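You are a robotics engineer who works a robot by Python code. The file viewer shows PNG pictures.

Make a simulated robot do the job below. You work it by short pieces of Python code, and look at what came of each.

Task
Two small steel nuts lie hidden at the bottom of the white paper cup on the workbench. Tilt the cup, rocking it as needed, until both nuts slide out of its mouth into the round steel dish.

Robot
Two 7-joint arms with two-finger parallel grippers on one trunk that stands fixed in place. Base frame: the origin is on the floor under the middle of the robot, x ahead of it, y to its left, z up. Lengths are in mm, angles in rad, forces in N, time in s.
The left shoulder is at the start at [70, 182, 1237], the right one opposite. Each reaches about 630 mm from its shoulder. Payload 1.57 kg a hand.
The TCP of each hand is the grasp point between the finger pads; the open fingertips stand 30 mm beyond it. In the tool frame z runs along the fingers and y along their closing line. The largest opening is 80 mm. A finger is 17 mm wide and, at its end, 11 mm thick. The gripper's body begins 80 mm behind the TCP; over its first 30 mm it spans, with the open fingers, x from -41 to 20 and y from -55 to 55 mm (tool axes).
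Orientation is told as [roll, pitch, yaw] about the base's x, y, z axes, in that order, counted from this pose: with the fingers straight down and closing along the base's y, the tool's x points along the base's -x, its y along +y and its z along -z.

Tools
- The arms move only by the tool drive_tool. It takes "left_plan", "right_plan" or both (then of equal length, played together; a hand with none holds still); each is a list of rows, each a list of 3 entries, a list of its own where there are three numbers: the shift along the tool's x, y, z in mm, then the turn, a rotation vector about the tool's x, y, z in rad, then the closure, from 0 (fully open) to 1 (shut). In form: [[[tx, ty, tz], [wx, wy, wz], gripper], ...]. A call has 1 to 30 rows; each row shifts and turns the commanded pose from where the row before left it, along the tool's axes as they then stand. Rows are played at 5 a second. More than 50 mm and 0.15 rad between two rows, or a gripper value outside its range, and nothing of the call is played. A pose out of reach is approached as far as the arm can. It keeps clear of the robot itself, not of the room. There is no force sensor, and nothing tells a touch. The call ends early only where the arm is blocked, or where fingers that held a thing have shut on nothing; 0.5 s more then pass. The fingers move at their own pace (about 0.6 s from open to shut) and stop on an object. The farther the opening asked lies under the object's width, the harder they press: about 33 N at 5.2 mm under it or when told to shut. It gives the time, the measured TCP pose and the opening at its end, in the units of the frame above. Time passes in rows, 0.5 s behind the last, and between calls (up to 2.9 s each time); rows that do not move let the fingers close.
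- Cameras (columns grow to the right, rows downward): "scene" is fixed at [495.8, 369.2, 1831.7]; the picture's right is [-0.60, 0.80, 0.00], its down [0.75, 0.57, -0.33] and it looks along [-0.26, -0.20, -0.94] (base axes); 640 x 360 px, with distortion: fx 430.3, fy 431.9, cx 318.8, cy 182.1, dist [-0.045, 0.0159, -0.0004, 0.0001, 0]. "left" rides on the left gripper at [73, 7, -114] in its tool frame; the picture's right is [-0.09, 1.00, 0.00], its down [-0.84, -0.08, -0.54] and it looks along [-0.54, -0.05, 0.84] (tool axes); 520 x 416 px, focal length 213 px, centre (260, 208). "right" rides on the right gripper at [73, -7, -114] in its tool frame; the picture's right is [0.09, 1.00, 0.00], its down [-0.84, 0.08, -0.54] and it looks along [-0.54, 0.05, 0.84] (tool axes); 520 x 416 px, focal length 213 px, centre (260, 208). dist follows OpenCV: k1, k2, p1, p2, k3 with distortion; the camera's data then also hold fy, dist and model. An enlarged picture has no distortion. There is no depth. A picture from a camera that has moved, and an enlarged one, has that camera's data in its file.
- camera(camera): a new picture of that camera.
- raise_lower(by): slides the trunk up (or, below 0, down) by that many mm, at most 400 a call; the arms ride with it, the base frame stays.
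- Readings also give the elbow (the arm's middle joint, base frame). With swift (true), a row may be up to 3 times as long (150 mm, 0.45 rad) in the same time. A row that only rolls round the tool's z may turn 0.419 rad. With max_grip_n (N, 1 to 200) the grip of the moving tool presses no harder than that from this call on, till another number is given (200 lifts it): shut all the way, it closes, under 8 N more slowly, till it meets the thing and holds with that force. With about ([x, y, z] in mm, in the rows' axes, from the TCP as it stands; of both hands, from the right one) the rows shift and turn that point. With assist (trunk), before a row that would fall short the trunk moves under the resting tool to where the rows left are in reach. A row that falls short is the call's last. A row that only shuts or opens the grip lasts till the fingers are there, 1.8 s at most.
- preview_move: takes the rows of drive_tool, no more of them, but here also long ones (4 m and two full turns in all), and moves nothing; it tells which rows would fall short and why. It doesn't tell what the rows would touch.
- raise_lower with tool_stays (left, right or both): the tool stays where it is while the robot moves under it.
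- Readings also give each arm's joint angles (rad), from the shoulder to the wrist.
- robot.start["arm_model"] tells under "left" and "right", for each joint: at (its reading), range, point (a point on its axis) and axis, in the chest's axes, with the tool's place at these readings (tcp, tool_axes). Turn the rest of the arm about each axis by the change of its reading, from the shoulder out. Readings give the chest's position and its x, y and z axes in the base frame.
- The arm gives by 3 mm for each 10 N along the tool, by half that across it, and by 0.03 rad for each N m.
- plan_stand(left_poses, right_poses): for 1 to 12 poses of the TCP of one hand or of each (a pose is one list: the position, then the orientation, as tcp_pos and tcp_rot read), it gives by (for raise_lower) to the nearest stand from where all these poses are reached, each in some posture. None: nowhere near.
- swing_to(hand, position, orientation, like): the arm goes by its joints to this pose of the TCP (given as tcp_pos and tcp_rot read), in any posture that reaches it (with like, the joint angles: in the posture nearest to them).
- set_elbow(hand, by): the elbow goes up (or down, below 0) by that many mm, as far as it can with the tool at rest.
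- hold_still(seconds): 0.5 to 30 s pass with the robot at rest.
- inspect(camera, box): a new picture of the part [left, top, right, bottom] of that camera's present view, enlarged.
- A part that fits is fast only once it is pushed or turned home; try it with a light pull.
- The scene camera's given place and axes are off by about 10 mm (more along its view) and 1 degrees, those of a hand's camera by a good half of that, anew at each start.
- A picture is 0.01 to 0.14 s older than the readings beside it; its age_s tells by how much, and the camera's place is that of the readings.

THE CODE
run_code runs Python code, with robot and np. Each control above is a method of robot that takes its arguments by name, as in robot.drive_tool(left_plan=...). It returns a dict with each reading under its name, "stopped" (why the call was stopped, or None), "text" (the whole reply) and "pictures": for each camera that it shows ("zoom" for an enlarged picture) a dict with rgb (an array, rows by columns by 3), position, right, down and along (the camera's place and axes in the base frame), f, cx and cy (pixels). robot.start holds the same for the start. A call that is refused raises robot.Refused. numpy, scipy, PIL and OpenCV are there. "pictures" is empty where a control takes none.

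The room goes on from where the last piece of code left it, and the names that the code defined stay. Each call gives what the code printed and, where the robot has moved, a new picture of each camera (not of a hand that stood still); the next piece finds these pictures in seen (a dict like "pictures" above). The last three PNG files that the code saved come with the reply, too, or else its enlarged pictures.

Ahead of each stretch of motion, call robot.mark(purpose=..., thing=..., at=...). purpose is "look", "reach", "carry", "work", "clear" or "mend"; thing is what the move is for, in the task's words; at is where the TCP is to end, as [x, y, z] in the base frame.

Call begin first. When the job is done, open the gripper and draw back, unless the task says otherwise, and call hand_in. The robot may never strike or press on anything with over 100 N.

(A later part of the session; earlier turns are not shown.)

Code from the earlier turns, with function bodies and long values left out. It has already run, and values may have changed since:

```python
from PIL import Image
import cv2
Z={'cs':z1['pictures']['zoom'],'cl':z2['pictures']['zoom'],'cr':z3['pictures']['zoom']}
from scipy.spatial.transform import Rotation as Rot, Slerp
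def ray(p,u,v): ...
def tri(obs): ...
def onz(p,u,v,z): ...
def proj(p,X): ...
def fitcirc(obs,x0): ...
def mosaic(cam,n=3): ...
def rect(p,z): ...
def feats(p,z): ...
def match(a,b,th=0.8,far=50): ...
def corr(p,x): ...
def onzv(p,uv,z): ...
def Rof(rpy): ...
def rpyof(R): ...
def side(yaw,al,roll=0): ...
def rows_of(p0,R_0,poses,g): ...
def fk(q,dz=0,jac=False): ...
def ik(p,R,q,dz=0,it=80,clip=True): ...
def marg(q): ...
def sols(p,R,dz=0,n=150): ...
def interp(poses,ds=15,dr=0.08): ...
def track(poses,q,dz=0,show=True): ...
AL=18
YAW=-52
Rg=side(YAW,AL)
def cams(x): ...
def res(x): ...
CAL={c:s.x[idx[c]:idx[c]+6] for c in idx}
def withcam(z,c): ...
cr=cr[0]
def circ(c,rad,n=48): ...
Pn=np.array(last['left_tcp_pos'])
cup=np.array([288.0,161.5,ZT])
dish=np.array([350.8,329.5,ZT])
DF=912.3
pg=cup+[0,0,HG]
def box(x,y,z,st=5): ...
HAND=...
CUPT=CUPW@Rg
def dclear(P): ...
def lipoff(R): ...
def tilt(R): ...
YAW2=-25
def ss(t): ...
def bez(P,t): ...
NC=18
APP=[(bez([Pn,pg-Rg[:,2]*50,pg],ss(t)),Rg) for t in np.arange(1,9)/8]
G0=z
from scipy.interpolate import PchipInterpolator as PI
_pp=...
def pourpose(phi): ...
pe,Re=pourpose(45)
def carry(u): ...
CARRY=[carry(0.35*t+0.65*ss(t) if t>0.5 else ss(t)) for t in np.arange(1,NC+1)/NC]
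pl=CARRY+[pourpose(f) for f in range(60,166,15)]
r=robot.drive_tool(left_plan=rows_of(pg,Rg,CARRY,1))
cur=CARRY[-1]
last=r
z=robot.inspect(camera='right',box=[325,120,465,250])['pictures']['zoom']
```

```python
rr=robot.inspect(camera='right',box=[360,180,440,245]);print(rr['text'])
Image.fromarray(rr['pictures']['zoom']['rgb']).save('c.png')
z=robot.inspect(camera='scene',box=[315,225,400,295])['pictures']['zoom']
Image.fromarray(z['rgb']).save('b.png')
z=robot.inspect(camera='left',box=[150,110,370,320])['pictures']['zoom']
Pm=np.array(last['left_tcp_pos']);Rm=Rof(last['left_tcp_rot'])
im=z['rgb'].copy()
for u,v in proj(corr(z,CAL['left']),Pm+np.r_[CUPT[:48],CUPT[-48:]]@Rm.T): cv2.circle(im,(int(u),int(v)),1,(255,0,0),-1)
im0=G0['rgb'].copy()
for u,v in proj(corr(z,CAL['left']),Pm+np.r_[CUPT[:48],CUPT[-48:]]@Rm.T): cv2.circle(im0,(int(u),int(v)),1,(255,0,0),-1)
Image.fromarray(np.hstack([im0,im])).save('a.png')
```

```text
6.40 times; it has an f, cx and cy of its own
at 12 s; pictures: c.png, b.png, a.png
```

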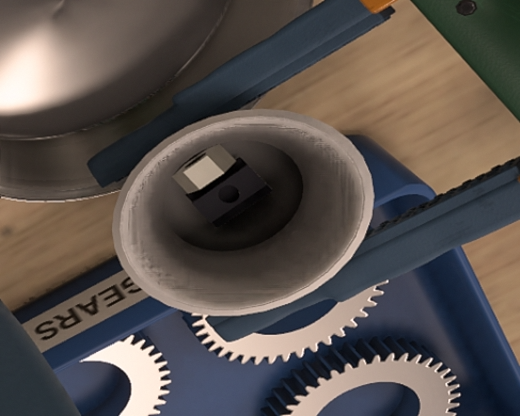

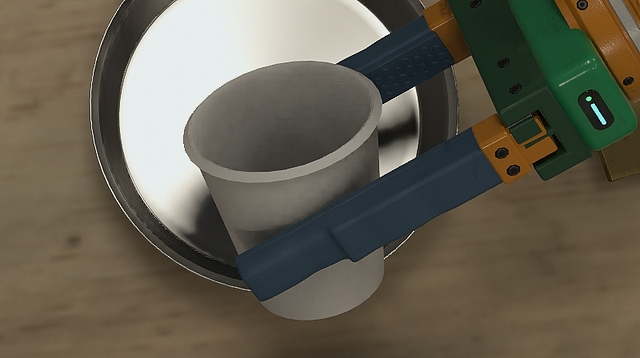

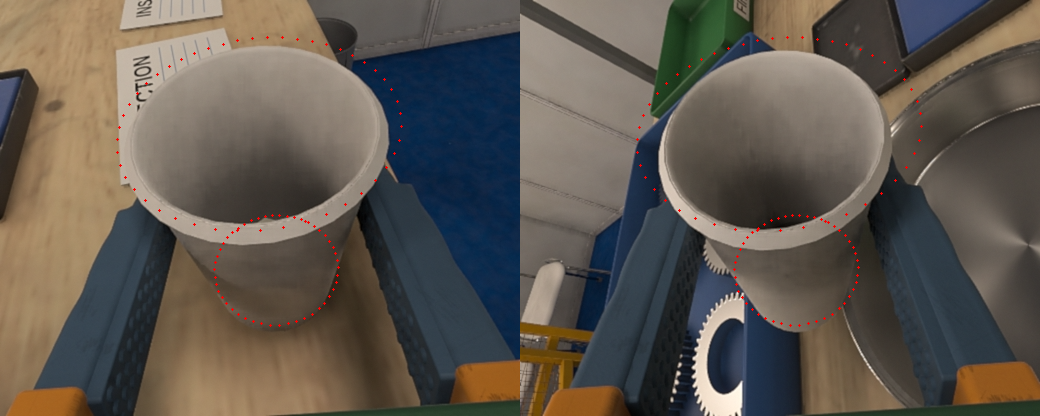

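```python
_pp=PI([45,60,75,90,105,120,135,150,165,180],
 [[381,357,1007],[384,360,1004],[384.5,361,1001],[384,360,998],[381,356,996],[376,349,993],[369,342,990],[362,338,989],[357,338,989],[354,340,989]])
PO=[pourpose(f) for f in(48,53,59,65,71,77,82,87,90)]
robot.mark(purpose='work',thing='tilt the white paper cup over the round steel dish',at=[float(v) for v in PO[-1][0]])
r=robot.drive_tool(left_plan=rows_of(*cur,PO,1),max_grip_n=4);cur=PO[-1]
print(r['text']);last=r
def looks():
    z=robot.inspect(camera='left',box=[120,20,460,320])['pictures']['zoom']
    Image.fromarray(z['rgb']).save('a.png')
    z=robot.inspect(camera='scene',box=[290,195,440,300])['pictures']['zoom']
    Image.fromarray(z['rgb']).save('b.png')
    z=robot.inspect(camera='right',box=[335,140,445,235])['pictures']['zoom']
    Image.fromarray(z['rgb']).save('c.png')
looks()
```

```text
t: 13.9
left_tcp_pos: [385.3, 359.5, 998.2]
left_tcp_rot: [-1.251, 0.003, 1.134]
left_finger_gap: 52.3
left_joint angles: [-0.257, 0.595, 0.686, 1.497, 1.784, -1.103, 0.276]
left_elbow: [42.7, 314.7, 1063.8]
right_tcp_pos: [225.2, 41.7, 1282.4]
right_tcp_rot: [-0.001, 0.001, 0.0]
right_finger_gap: 80.0
right_joint angles: [2.454, -0.073, -1.354, 1.213, -0.74, 1.923, -1.595]
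right_elbow: [202.4, -143.9, 1409.7]
left joints allow a turn about the tool's z of: [3.142, -3.316]
trunk travel left (down, up): [-875.0, 65.0]
chest position: [1.5, 2.0, 1238.0]
chest axes: [[1.0, 0.0, -0.0015], [0.0, 1.0, -0.0021], [0.0015, 0.0021, 1.0]]
at 14 s; pictures: scene, left, a.png, b.png, c.png
```

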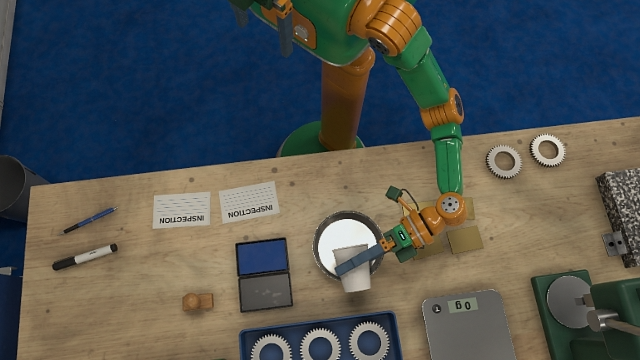

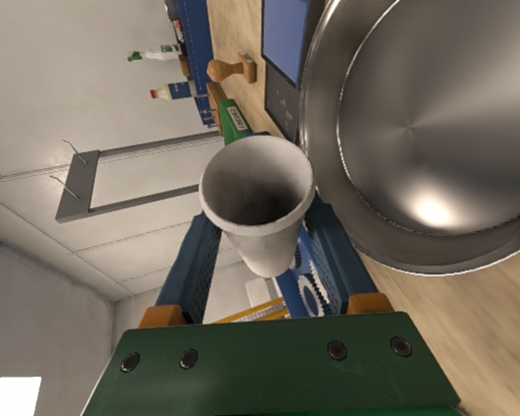

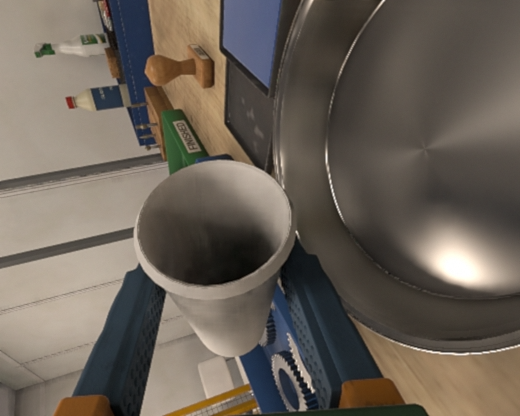

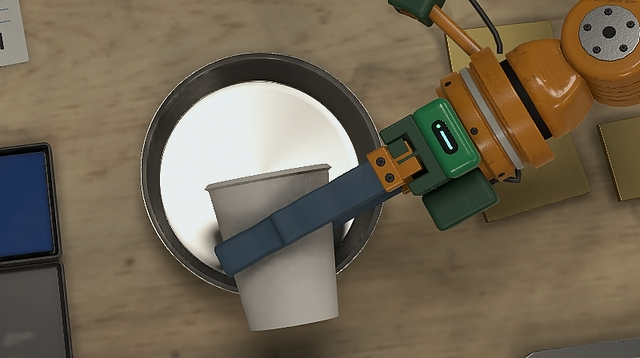

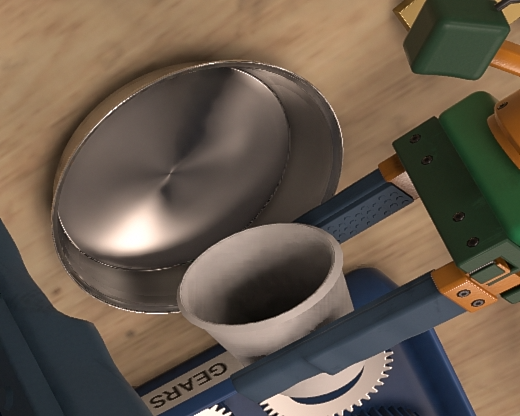

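```python
PO=[pourpose(f) for f in np.r_[92,np.arange(95.5,139,3.),140]]
robot.mark(purpose='work',thing='pour both steel nuts from the white paper cup into the round steel dish',at=[float(v) for v in PO[-1][0]])
r=robot.drive_tool(left_plan=rows_of(*cur,PO,1));cur=PO[-1]
print(r['text']);last=r
looks()
```

```text
t: 17.5
left_tcp_pos: [366.3, 339.6, 990.5]
left_tcp_rot: [-1.103, -0.812, 0.781]
left_finger_gap: 52.3
left_joint angles: [-0.311, 0.468, 0.749, 1.618, 1.719, -1.134, -0.592]
left_elbow: [28.4, 295.5, 1055.4]
right_tcp_pos: [225.1, 41.6, 1282.4]
right_tcp_rot: [-0.001, 0.001, 0.0]
right_finger_gap: 80.0
right_joint angles: [2.452, -0.075, -1.354, 1.211, -0.74, 1.923, -1.597]
right_elbow: [202.4, -143.9, 1409.7]
left joints allow a turn about the tool's z of: [2.269, -4.189]
trunk travel left (down, up): [-875.0, 65.0]
chest position: [1.2, 1.7, 1238.0]
chest axes: [[1.0, 0.0, -0.0012], [0.0, 1.0, -0.0018], [0.0012, 0.0018, 1.0]]
at 17 s; pictures: scene, left, a.png, b.png, c.png
```

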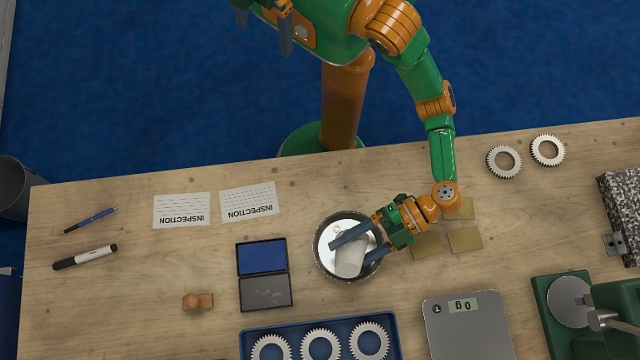

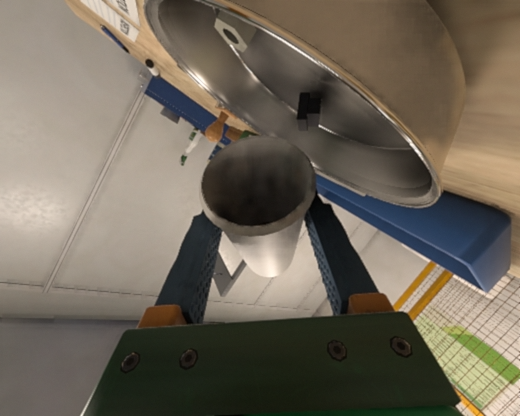

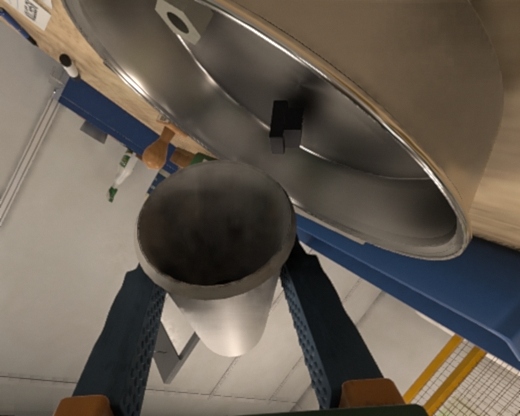

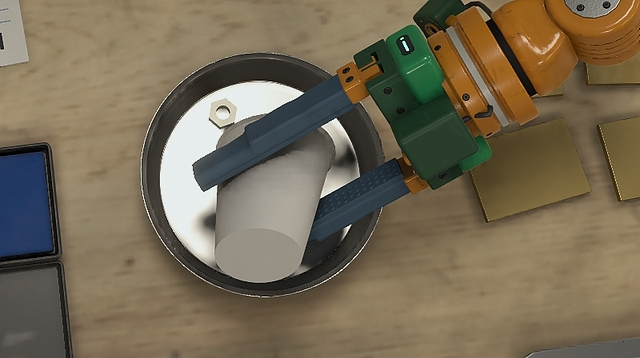

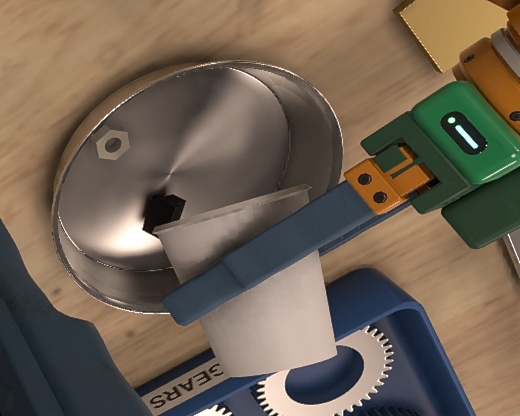

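```python
z=robot.inspect(camera='left',box=[150,110,370,320])['pictures']['zoom']
Image.fromarray(np.hstack([G0['rgb'],z['rgb']])).save('a.png')
p0,R_0=cur
pput=pg+[0,0,0.5]
def trap(t,a=0.2):
    t=np.clip(t,0,1);v=1/(1-a)
    return v*t*t/(2*a) if t<a else (1-v*(1-t)**2/(2*a) if t>1-a else v*(t-a/2))
_zb=PI([0,0.12,0.3,0.55,0.68,0.85,0.95,1],[p0[2],1006,1020,1019,1005,964,949,pput[2]])
def back(t):
    p=p0+(pput-p0)*ss((t-0.08)/0.76);p[2]=_zb(t)
    return p,side(YAW2+(YAW-YAW2)*ss((t-0.15)/0.68),AL,140*(1-trap(t/0.76)))
BACK=[back(t) for t in np.arange(1,31)/30]
for p,R in BACK:print(p.round(0),round(tilt(R)),'hand',dclear(p+HAND@R.T),'cup',dclear(p+CUPT@R.T))
rw=rows_of(*cur,BACK,1);print(max(np.linalg.norm(x[0]) for x in rw),max(np.linalg.norm(x[1]) for x in rw))
print(robot.preview_move(left_plan=rw)['text'])
```

```text
[367. 340. 995.] 126 hand 21.6 cup 31.2
[ 367.  340. 1000.] 124 hand 25.1 cup 36.3
[ 366.  340. 1004.] 121 hand 28.4 cup 41.1
[ 365.  338. 1007.] 116 hand 32.2 cup 45.8
[ 364.  334. 1011.] 110 hand 36.6 cup 50.3
[ 361.  328. 1014.] 104 hand 42.5 cup 49.7
[ 358.  321. 1017.] 97 hand 45.7 cup 48.3
[ 355.  313. 1019.] 90 hand 47.6 cup 46.6
[ 351.  304. 1020.] 83 hand 40.2 cup 46.7
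[ 346.  294. 1020.] 76 hand 32.5 cup 50.7
[ 341.  283. 1020.] 69 hand 29.4 cup 51.1
[ 337.  272. 1020.] 62 hand 27.1 cup 44.2
[ 331.  260. 1020.] 55 hand 33.6 cup 34.7
[ 326.  249. 1020.] 47 hand 46.7 cup 28.5
[ 321.  237. 1019.] 40 hand 58.6 cup 29.0
[ 316.  225. 1019.] 33 hand 66.3 cup 34.9
[ 311.  214. 1019.] 26 hand 70.9 cup 40.6
[ 307.  204. 1016.] 18 hand 70.3 cup 43.1
[ 302.  194. 1012.] 12 hand 64.9 cup 47.0
[ 298.  185. 1007.] 6 hand 57.0 cup 54.0
[ 295.  177. 1002.] 3 hand 48.9 cup 55.0
[292. 171. 994.] 1 hand 41.2 cup 48.2
[290. 166. 985.] 0 hand 34.6 cup 39.4
[289. 163. 976.] 0 hand 29.2 cup 30.1
[288. 162. 967.] 0 hand 25.6 cup 21.9
[288. 162. 961.] 0 hand 23.5 cup 15.6
[288. 162. 955.] 0 hand 22.9 cup 9.9
[288. 162. 951.] 0 hand 22.9 cup 5.2
[288. 162. 948.] 0 hand 23.0 cup 2.3
[288. 162. 946.] 0 hand 23.0 cup 0.5
12.82740185585352 0.13211521524464828
every row is in reach
at 17 s; pictures: scene, a.png
```

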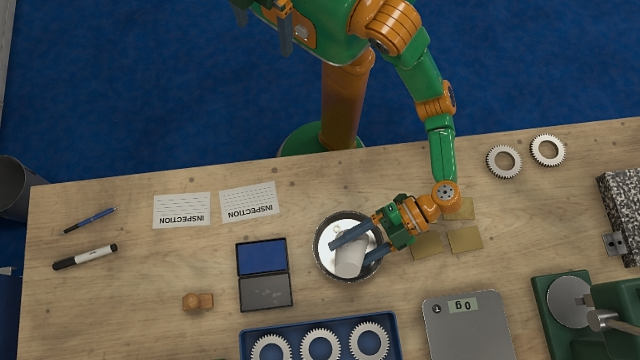

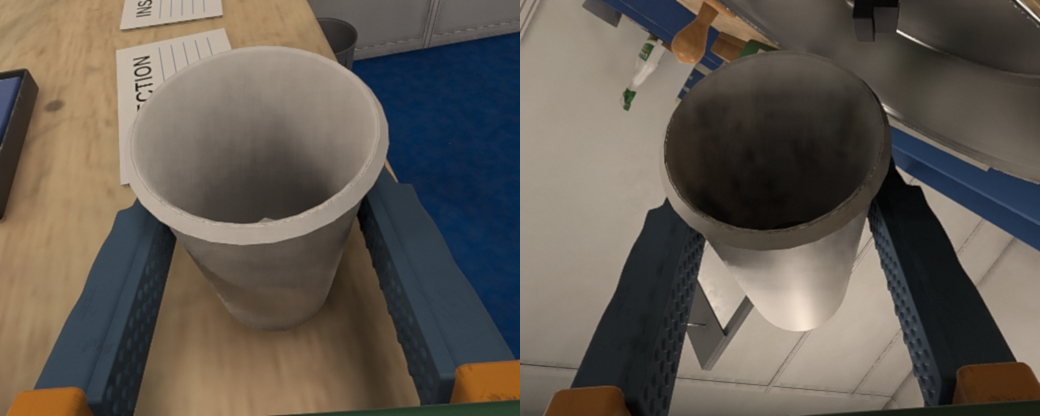

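```python
robot.mark(purpose='carry',thing='white paper cup',at=[float(v) for v in pput])
r=robot.drive_tool(left_plan=rw);cur=BACK[-1]
print(r['text']);last=r
z=robot.inspect(camera='left',box=[150,110,370,320])['pictures']['zoom']
Image.fromarray(np.hstack([G0['rgb'],z['rgb']])).save('a.png')
z=robot.inspect(camera='scene',box=[240,140,440,290])['pictures']['zoom']
Image.fromarray(z['rgb']).save('b.png')
```

```text
t: 23.7
left_tcp_pos: [287.7, 160.2, 947.5]
left_tcp_rot: [0.011, 1.255, 2.243]
left_finger_gap: 52.4
left_joint angles: [-0.628, 0.422, 0.333, 1.927, 1.836, -1.023, 1.571]
left_elbow: [-27.5, 274.8, 1068.6]
right_tcp_pos: [225.2, 41.2, 1282.4]
right_tcp_rot: [-0.001, 0.001, 0.0]
right_finger_gap: 80.0
right_joint angles: [2.454, -0.08, -1.354, 1.203, -0.74, 1.927, -1.6]
right_elbow: [201.7, -141.9, 1408.8]
left joints allow a turn about the tool's z of: [4.538, -2.094]
trunk travel left (down, up): [-875.0, 65.0]
chest position: [1.6, 0.7, 1236.0]
chest axes: [[1.0, 0.0, -0.0005], [0.0, 1.0, -0.0009], [0.0005, 0.0009, 1.0]]
at 24 s; pictures: scene, left, a.png, b.png
```

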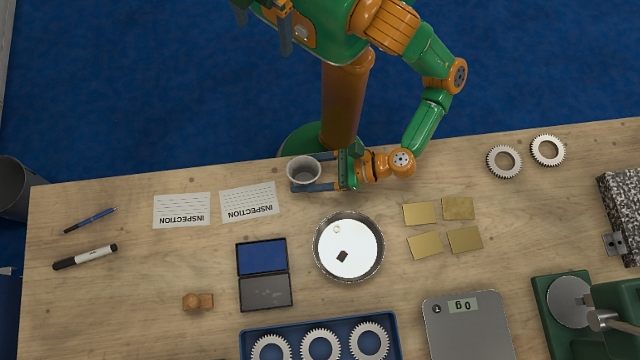

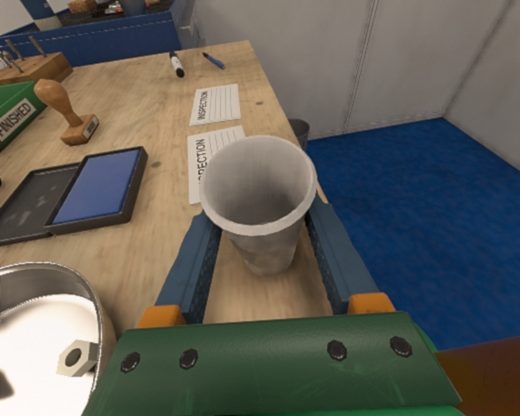

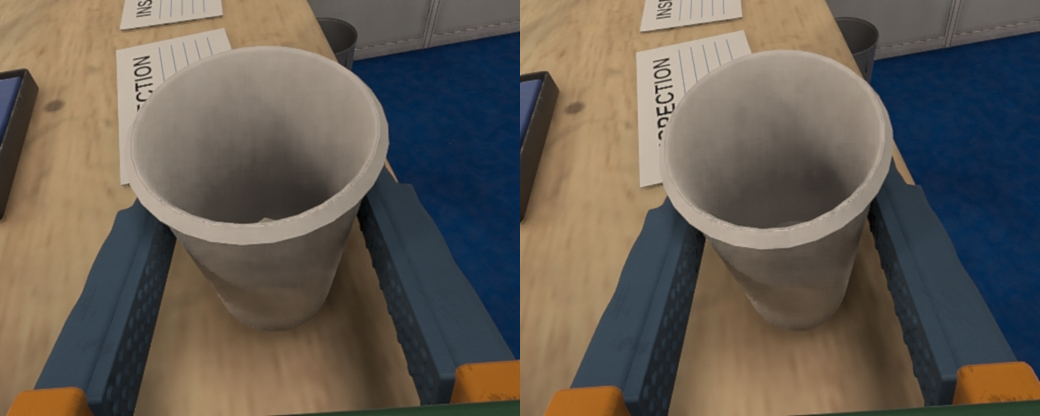

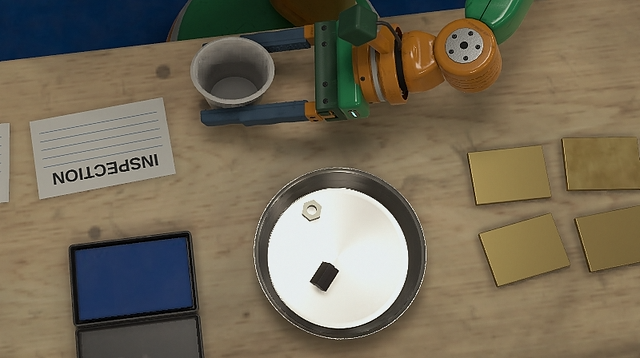

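```python
pend=pput-Rg[:,2]*125+[0,0,25]
OUT=[(bez([pput,pput-Rg[:,2]*80,pend],ss(t)),Rg) for t in np.arange(1,9)/8]
rw=[[[0,0,0],[0,0,0],0.0]]+rows_of(*cur,OUT,0)
pv=robot.preview_move(left_plan=rw)['text'];print(pv)
assert 'every row' in pv
robot.mark(purpose='clear',thing='white paper cup',at=[float(v) for v in pend])
r=robot.drive_tool(left_plan=rw);print(r['text']);last=r
z=robot.inspect(camera='left',box=[190,85,330,215])['pictures']['zoom']
im=z['rgb'].copy()
for u,v in proj(corr(z,CAL['left']),np.r_[circ(cr[:3],cr[3]),circ(cup,25.5)]): cv2.circle(im,(int(u),int(v)),1,(255,0,0),-1)
Image.fromarray(im).save('a.png')
z=robot.inspect(camera='scene',box=[270,140,340,205])['pictures']['zoom']
Image.fromarray(np.hstack([Z['cs']['rgb'],z['rgb']])).save('b.png')
z=robot.inspect(camera='scene',box=[300,200,400,295])['pictures']['zoom']
Image.fromarray(np.hstack([Z['ds']['rgb'],z['rgb']])).save('c.png')
```

```text
every row is in reach
t: 26.1
left_tcp_pos: [214.0, 255.7, 1010.5]
left_tcp_rot: [0.01, 1.256, 2.247]
left_finger_gap: 79.8
left_joint angles: [-0.911, 0.45, 0.883, 1.909, 2.164, -1.424, 1.52]
left_elbow: [-71.2, 290.4, 1110.3]
right_tcp_pos: [224.0, 41.9, 1282.0]
right_tcp_rot: [-0.001, 0.001, 0.0]
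right_finger_gap: 80.0
right_joint angles: [2.452, -0.075, -1.354, 1.21, -0.74, 1.923, -1.599]
right_elbow: [204.5, -143.1, 1409.5]
left joints allow a turn about the tool's z of: [4.712, -1.571]
trunk travel left (down, up): [-875.0, 65.0]
chest position: [1.1, 2.3, 1238.7]
chest axes: [[1.0, 0.0, -0.0006], [0.0, 1.0, -0.0017], [0.0006, 0.0017, 1.0]]
at 26 s; pictures: scene, left, a.png, b.png, c.png
```

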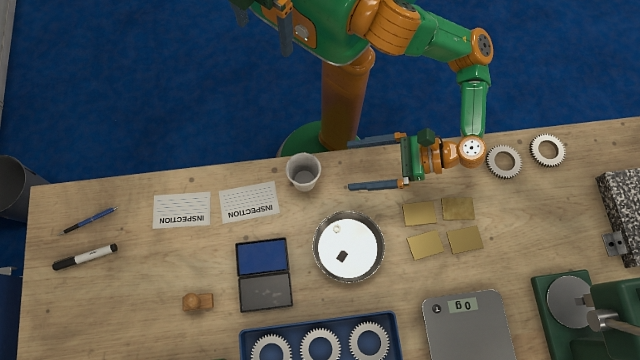

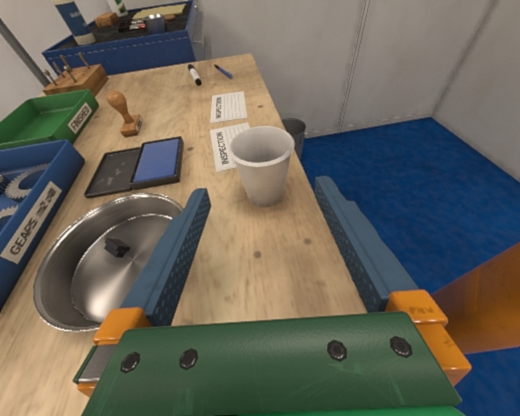

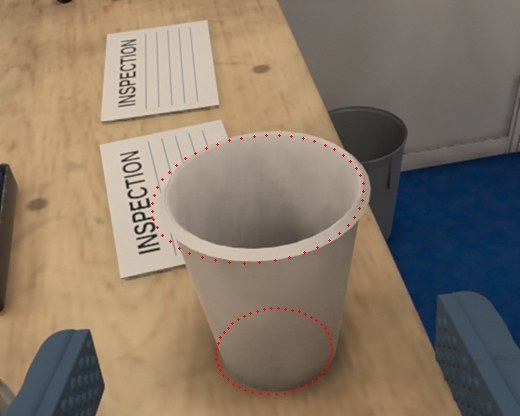

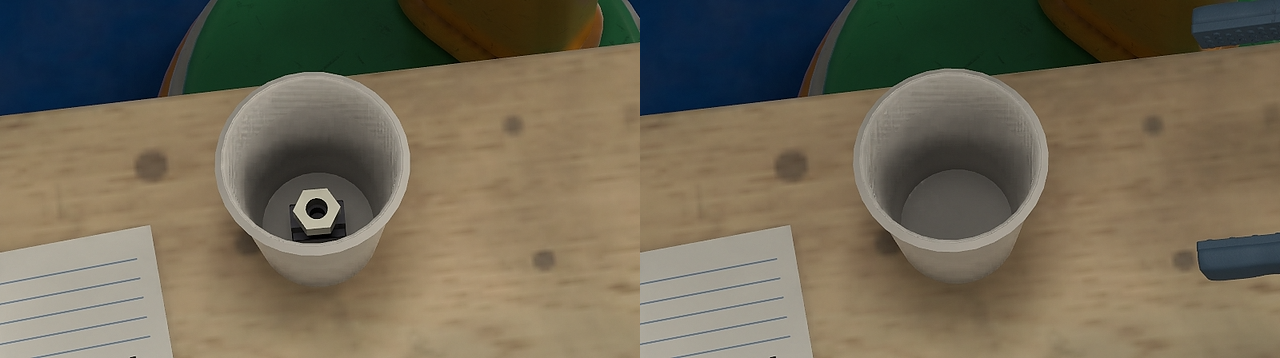

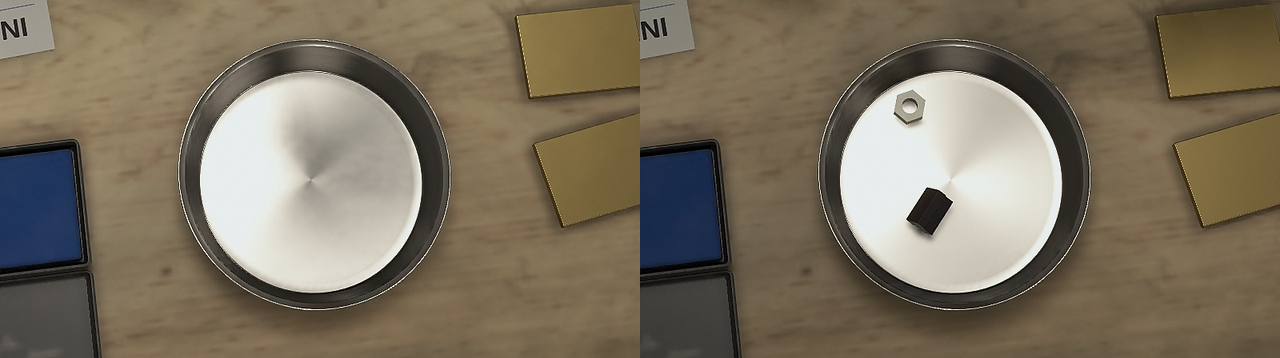

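Request:
hand_in()

```text
Handed in.
```

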